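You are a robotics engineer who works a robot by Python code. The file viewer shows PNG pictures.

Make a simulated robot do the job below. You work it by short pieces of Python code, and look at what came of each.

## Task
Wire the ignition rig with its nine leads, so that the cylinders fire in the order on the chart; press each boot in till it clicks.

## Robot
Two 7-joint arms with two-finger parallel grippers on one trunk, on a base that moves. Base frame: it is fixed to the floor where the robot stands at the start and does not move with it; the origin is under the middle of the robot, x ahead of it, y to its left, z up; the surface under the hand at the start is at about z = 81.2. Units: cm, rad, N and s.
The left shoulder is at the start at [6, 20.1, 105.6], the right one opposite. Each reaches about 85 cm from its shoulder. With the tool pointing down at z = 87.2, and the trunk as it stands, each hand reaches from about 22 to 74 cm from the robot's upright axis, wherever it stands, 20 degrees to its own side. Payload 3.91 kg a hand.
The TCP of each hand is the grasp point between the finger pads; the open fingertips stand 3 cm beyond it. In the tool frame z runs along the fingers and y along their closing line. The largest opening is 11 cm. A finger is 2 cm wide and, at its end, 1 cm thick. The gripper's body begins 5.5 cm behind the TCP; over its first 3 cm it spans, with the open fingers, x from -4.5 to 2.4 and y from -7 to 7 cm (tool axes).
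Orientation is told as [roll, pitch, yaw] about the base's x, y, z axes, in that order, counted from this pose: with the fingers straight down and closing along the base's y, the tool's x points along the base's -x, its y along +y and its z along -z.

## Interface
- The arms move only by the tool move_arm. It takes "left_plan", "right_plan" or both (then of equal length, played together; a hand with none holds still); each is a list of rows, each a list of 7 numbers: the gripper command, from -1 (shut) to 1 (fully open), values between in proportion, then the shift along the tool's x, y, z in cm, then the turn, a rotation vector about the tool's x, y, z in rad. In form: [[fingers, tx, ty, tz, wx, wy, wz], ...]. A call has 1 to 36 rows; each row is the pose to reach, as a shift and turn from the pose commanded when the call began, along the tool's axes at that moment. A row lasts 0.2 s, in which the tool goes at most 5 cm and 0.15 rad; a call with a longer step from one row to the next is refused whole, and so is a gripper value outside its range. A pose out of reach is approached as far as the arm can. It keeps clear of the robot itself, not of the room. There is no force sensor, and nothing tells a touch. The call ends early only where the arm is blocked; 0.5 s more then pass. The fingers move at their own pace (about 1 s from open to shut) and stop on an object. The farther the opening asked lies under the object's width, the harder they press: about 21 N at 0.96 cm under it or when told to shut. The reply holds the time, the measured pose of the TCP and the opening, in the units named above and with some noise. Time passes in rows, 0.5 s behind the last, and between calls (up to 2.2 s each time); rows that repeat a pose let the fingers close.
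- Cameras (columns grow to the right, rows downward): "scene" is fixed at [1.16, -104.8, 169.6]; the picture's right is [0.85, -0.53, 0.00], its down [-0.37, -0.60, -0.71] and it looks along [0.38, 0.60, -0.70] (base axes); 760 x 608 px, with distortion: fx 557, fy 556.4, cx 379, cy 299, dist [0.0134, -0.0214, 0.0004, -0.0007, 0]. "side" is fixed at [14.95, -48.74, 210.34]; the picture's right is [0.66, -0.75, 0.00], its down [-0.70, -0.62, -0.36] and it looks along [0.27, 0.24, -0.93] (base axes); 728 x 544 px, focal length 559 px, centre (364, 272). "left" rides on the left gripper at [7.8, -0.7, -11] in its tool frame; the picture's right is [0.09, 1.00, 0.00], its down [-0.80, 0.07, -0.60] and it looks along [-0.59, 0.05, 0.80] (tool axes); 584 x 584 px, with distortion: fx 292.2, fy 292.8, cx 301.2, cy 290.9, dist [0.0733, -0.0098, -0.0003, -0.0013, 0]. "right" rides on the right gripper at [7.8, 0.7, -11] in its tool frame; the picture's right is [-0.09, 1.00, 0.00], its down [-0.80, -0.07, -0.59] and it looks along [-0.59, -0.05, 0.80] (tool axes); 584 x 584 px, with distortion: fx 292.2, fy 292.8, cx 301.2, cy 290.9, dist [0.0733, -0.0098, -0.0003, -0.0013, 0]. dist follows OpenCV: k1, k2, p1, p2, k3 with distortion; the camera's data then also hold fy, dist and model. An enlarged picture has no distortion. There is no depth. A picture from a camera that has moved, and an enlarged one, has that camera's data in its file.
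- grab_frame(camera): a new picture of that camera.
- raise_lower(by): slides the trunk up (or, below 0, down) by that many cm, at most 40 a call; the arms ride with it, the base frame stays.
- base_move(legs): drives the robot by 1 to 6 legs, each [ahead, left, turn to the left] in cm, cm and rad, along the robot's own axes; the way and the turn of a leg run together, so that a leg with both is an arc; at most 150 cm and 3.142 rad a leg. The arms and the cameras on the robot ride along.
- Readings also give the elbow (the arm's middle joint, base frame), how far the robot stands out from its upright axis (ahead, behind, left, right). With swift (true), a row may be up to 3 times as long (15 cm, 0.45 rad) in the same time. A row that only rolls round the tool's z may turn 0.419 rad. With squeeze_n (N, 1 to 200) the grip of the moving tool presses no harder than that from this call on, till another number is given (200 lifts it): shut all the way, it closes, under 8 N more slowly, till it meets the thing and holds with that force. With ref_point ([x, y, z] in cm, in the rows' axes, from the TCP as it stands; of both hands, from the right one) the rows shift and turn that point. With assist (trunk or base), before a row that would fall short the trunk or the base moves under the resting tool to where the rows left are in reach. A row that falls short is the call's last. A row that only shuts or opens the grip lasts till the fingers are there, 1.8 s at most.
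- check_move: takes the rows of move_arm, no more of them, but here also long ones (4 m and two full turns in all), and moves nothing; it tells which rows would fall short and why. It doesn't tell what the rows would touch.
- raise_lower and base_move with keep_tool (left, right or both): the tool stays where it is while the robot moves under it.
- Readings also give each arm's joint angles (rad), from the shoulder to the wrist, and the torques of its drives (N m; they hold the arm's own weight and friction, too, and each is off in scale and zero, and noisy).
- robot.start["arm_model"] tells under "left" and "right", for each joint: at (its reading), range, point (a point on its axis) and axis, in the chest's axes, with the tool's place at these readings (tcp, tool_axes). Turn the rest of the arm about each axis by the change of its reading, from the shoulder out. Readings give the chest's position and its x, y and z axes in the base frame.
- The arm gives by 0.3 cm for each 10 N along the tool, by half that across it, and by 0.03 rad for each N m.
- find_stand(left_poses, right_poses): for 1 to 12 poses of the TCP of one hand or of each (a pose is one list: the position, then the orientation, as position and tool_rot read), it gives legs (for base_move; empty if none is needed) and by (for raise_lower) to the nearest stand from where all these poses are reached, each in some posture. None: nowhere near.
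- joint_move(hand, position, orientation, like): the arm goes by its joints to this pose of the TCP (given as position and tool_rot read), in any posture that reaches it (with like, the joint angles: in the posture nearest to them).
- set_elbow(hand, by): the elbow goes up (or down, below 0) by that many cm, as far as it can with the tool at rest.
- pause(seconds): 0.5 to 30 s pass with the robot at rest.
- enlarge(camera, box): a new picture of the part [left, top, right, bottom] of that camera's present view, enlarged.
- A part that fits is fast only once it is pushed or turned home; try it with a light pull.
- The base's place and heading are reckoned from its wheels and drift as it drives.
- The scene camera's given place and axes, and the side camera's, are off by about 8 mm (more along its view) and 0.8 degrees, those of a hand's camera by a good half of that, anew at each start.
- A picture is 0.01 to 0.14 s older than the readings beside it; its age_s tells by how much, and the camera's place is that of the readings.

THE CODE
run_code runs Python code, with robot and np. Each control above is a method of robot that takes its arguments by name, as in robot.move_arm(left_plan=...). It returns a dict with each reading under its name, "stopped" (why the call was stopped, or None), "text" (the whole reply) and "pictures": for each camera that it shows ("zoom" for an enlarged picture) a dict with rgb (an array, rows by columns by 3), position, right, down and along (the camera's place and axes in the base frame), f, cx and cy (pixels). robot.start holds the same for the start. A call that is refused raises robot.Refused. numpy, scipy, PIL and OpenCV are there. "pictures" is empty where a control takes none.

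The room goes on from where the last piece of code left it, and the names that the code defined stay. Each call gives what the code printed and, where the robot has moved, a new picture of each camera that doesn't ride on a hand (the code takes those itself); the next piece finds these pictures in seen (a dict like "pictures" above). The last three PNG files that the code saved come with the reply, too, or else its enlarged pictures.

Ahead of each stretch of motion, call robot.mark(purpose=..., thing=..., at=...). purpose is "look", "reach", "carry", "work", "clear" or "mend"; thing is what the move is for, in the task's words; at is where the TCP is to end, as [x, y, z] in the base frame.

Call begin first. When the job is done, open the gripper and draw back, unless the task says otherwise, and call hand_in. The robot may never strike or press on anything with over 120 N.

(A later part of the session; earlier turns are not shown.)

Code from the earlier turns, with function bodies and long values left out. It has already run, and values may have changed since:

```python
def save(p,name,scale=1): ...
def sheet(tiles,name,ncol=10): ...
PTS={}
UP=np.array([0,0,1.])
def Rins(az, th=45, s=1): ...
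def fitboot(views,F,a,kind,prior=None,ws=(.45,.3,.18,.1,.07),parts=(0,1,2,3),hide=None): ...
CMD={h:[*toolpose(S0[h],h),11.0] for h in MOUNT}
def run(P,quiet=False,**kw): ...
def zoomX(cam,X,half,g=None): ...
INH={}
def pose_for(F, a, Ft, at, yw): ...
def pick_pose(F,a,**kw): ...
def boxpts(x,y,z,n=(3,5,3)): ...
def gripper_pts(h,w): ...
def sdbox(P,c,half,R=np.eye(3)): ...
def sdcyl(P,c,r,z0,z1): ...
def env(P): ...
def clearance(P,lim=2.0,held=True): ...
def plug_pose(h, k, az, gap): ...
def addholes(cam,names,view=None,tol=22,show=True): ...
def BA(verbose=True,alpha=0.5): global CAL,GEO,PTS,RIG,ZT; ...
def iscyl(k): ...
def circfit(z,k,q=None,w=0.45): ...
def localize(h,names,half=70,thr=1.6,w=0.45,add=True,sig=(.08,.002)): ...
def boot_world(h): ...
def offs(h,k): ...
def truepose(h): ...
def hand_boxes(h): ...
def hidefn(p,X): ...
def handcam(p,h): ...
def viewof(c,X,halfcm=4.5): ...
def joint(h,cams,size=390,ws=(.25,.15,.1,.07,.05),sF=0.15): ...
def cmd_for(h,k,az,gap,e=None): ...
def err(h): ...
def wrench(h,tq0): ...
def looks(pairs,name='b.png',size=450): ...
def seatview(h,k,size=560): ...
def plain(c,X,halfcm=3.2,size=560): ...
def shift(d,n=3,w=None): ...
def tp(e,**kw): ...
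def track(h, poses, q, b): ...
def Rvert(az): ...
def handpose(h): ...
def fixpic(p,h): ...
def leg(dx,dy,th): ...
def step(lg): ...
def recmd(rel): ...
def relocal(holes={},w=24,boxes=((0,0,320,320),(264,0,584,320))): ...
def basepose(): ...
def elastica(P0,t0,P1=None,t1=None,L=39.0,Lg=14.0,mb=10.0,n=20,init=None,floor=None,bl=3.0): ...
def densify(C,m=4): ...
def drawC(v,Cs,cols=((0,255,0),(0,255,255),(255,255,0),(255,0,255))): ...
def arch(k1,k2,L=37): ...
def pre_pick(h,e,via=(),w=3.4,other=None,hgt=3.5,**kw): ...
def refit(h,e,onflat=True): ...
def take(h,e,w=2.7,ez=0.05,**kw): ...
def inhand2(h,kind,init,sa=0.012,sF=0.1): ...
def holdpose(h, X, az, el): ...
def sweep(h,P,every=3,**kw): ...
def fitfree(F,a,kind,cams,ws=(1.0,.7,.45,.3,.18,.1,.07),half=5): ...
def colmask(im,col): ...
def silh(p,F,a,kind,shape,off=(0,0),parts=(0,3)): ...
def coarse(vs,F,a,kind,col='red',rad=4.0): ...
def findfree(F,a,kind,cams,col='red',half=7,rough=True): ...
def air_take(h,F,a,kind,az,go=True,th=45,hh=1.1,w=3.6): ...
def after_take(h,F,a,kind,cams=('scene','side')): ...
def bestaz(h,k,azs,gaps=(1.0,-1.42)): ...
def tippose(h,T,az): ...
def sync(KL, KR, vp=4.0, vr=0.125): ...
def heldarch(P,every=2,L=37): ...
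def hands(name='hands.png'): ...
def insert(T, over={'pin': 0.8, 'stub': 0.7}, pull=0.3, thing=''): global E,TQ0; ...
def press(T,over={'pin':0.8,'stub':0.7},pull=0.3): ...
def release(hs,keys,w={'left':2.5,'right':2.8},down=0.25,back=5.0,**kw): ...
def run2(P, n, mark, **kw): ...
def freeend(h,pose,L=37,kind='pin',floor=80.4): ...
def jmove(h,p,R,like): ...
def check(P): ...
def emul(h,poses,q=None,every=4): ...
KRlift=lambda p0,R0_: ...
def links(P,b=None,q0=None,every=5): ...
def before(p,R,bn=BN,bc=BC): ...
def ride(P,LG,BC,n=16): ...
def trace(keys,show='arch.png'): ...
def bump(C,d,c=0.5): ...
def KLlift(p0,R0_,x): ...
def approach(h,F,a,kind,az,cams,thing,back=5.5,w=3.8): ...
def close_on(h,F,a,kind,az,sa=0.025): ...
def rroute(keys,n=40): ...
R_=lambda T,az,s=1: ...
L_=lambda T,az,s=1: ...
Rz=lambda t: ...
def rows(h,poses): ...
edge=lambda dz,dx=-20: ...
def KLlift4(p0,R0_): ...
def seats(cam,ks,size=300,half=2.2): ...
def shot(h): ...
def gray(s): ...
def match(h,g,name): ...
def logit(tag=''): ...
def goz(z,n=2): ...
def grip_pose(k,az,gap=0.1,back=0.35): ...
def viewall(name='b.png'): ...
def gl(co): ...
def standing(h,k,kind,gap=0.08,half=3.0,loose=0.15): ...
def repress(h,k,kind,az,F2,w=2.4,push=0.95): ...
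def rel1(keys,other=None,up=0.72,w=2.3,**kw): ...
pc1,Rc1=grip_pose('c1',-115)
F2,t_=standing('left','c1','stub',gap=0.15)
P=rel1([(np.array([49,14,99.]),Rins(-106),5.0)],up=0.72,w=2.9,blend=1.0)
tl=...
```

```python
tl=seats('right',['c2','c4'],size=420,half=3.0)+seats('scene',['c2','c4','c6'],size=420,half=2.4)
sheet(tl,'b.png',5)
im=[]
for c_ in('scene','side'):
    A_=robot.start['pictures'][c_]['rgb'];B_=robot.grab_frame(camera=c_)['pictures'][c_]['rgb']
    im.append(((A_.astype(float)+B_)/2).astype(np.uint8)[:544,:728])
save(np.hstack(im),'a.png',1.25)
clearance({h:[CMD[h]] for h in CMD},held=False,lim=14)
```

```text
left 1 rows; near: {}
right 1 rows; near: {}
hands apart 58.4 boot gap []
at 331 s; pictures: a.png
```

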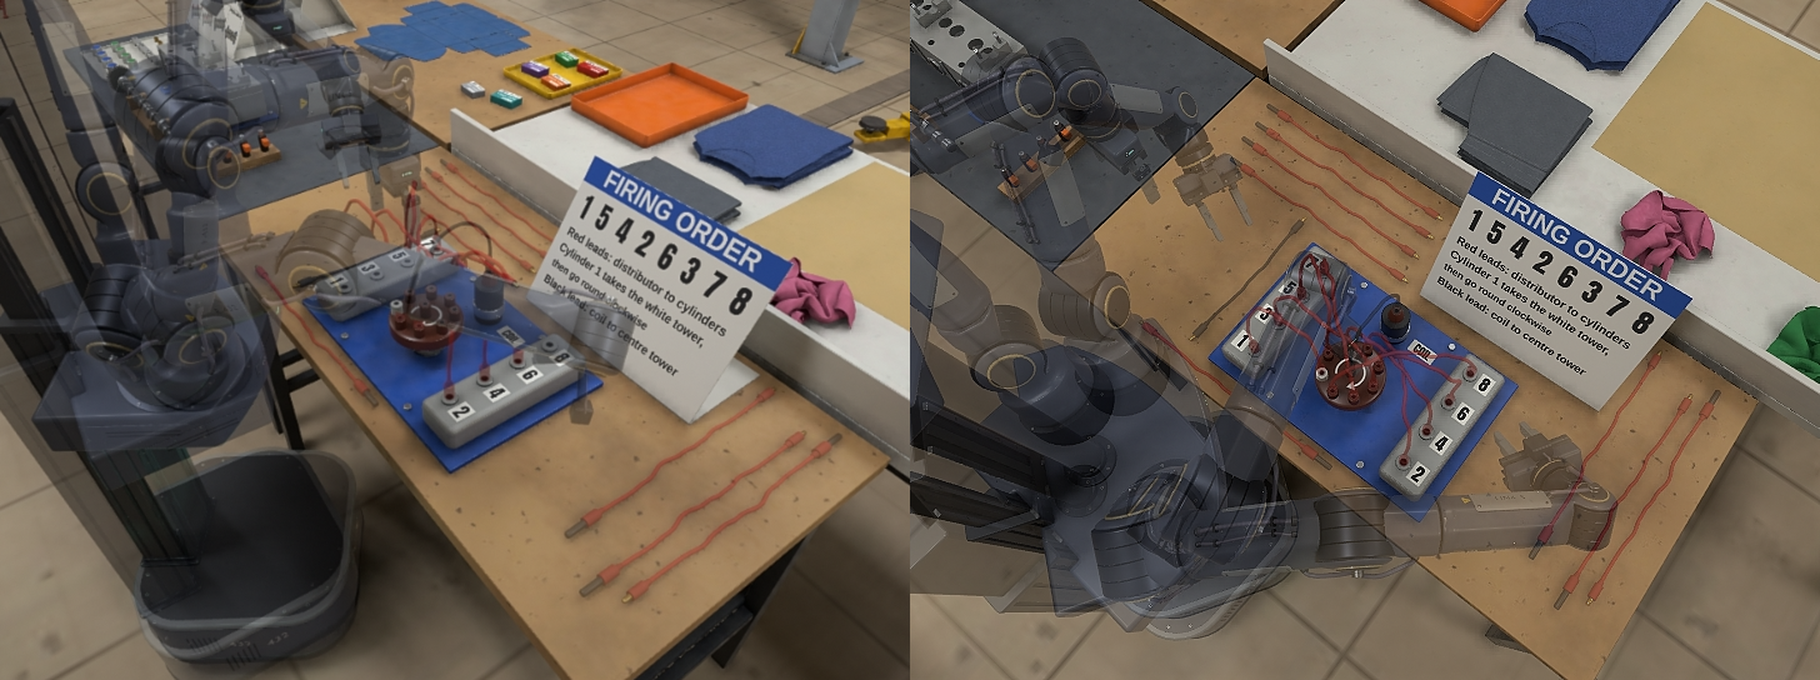

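```python
tl=seats('right',['c2','c4'],size=420,half=3.0)+seats('scene',['c2','c4','c6'],size=420,half=2.4);print(len(tl),[t.shape for t in tl])
save(np.hstack(tl),'c2check.png')
```

```text
5 [(420, 420, 3), (420, 420, 3), (420, 420, 3), (420, 420, 3), (420, 420, 3)]
at 331 s; pictures: none, as the robot has not moved
```

```python
sheet(tl,'b.png',3)
```

```text
at 331 s; pictures: b.png
```

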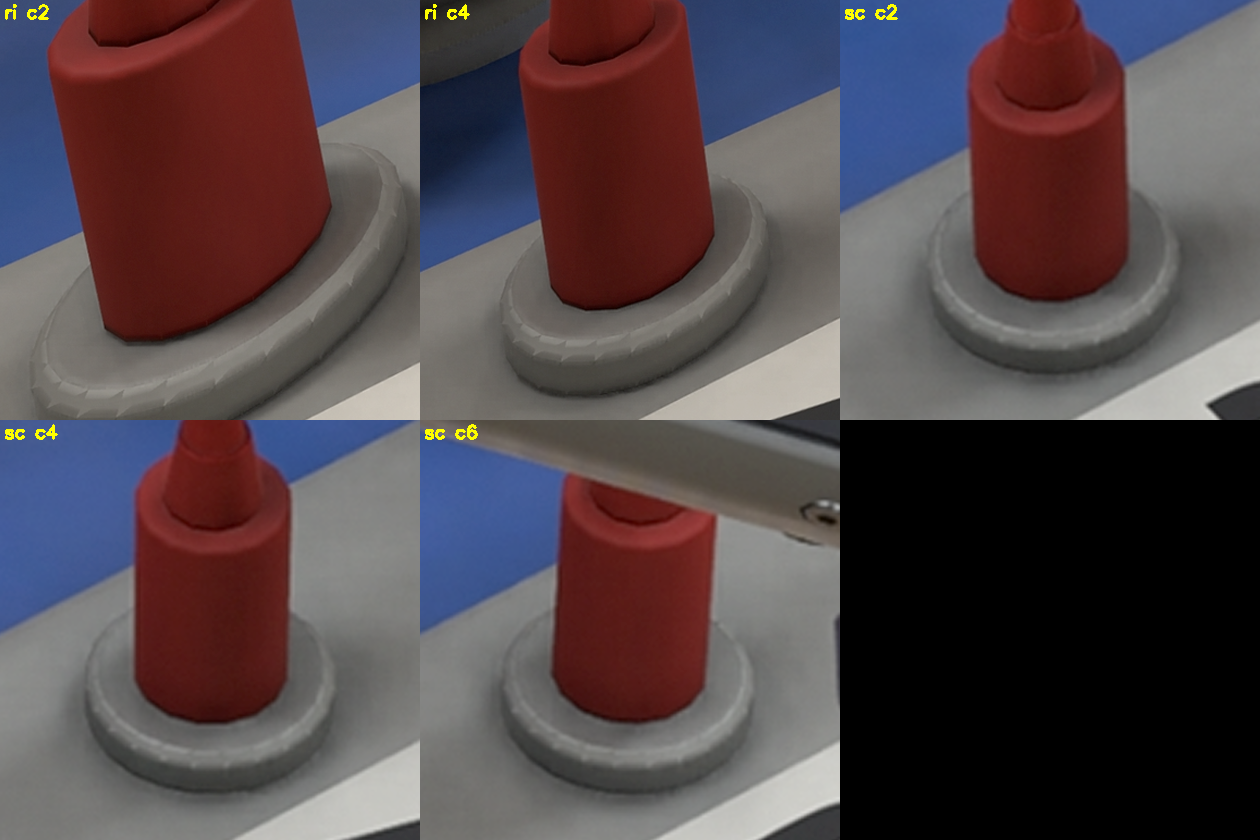

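```python
for cam in('scene','right'):
    for k in('c2','c4','c6','c8'):
        F=PTS[k].copy();v=viewof(cam,F+UP*1.4,3.0)
        if v is None: continue
        F2,a2=fitboot([v],F,-UP,'stub',lambda F_,a_:np.r_[(a_+UP)/0.005,(F_-F)[:2]/0.01,(F_-F)[2]/1.0],ws=(.25,.15,.1,.07),hide=hidefn)
        print(cam,k,(F2-F).round(3))
```

```text
scene c2 [ 0.    -0.     0.015]
scene c4 [ 0.003 -0.002 -0.035]
scene c6 [ 0.002 -0.002 -0.006]
scene c8 [0. 0. 0.]
right c2 [0.002 0.002 0.102]
right c4 [-0.013  0.001  0.074]
right c6 [-0.012  0.004  0.101]
right c8 [-0.007  0.005  0.151]
at 331 s; pictures: 1571_zoom.png, 1573_zoom.png, 1575_zoom.png
```

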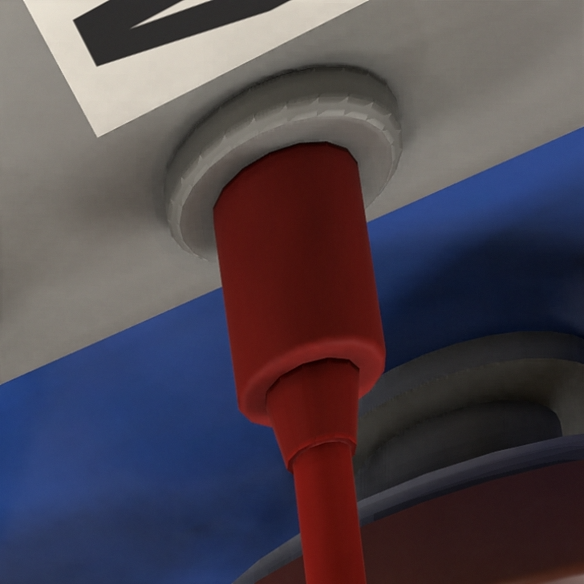

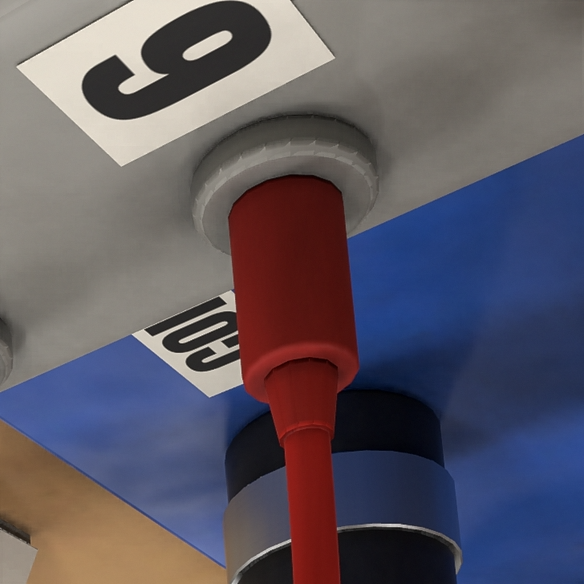

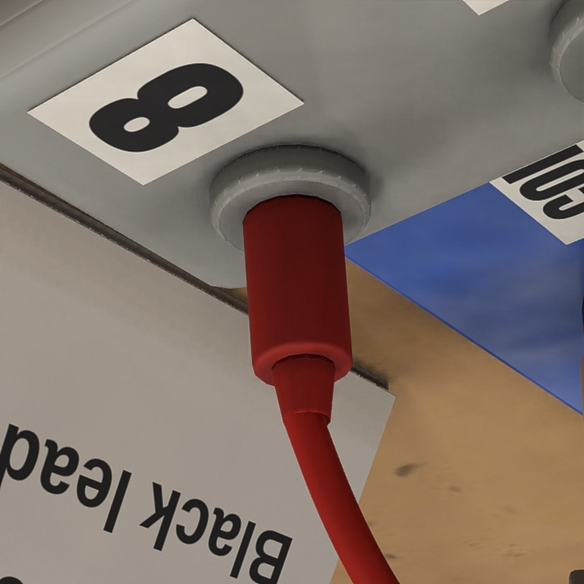

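Request:
hand_in()

```text
Handed in.
```

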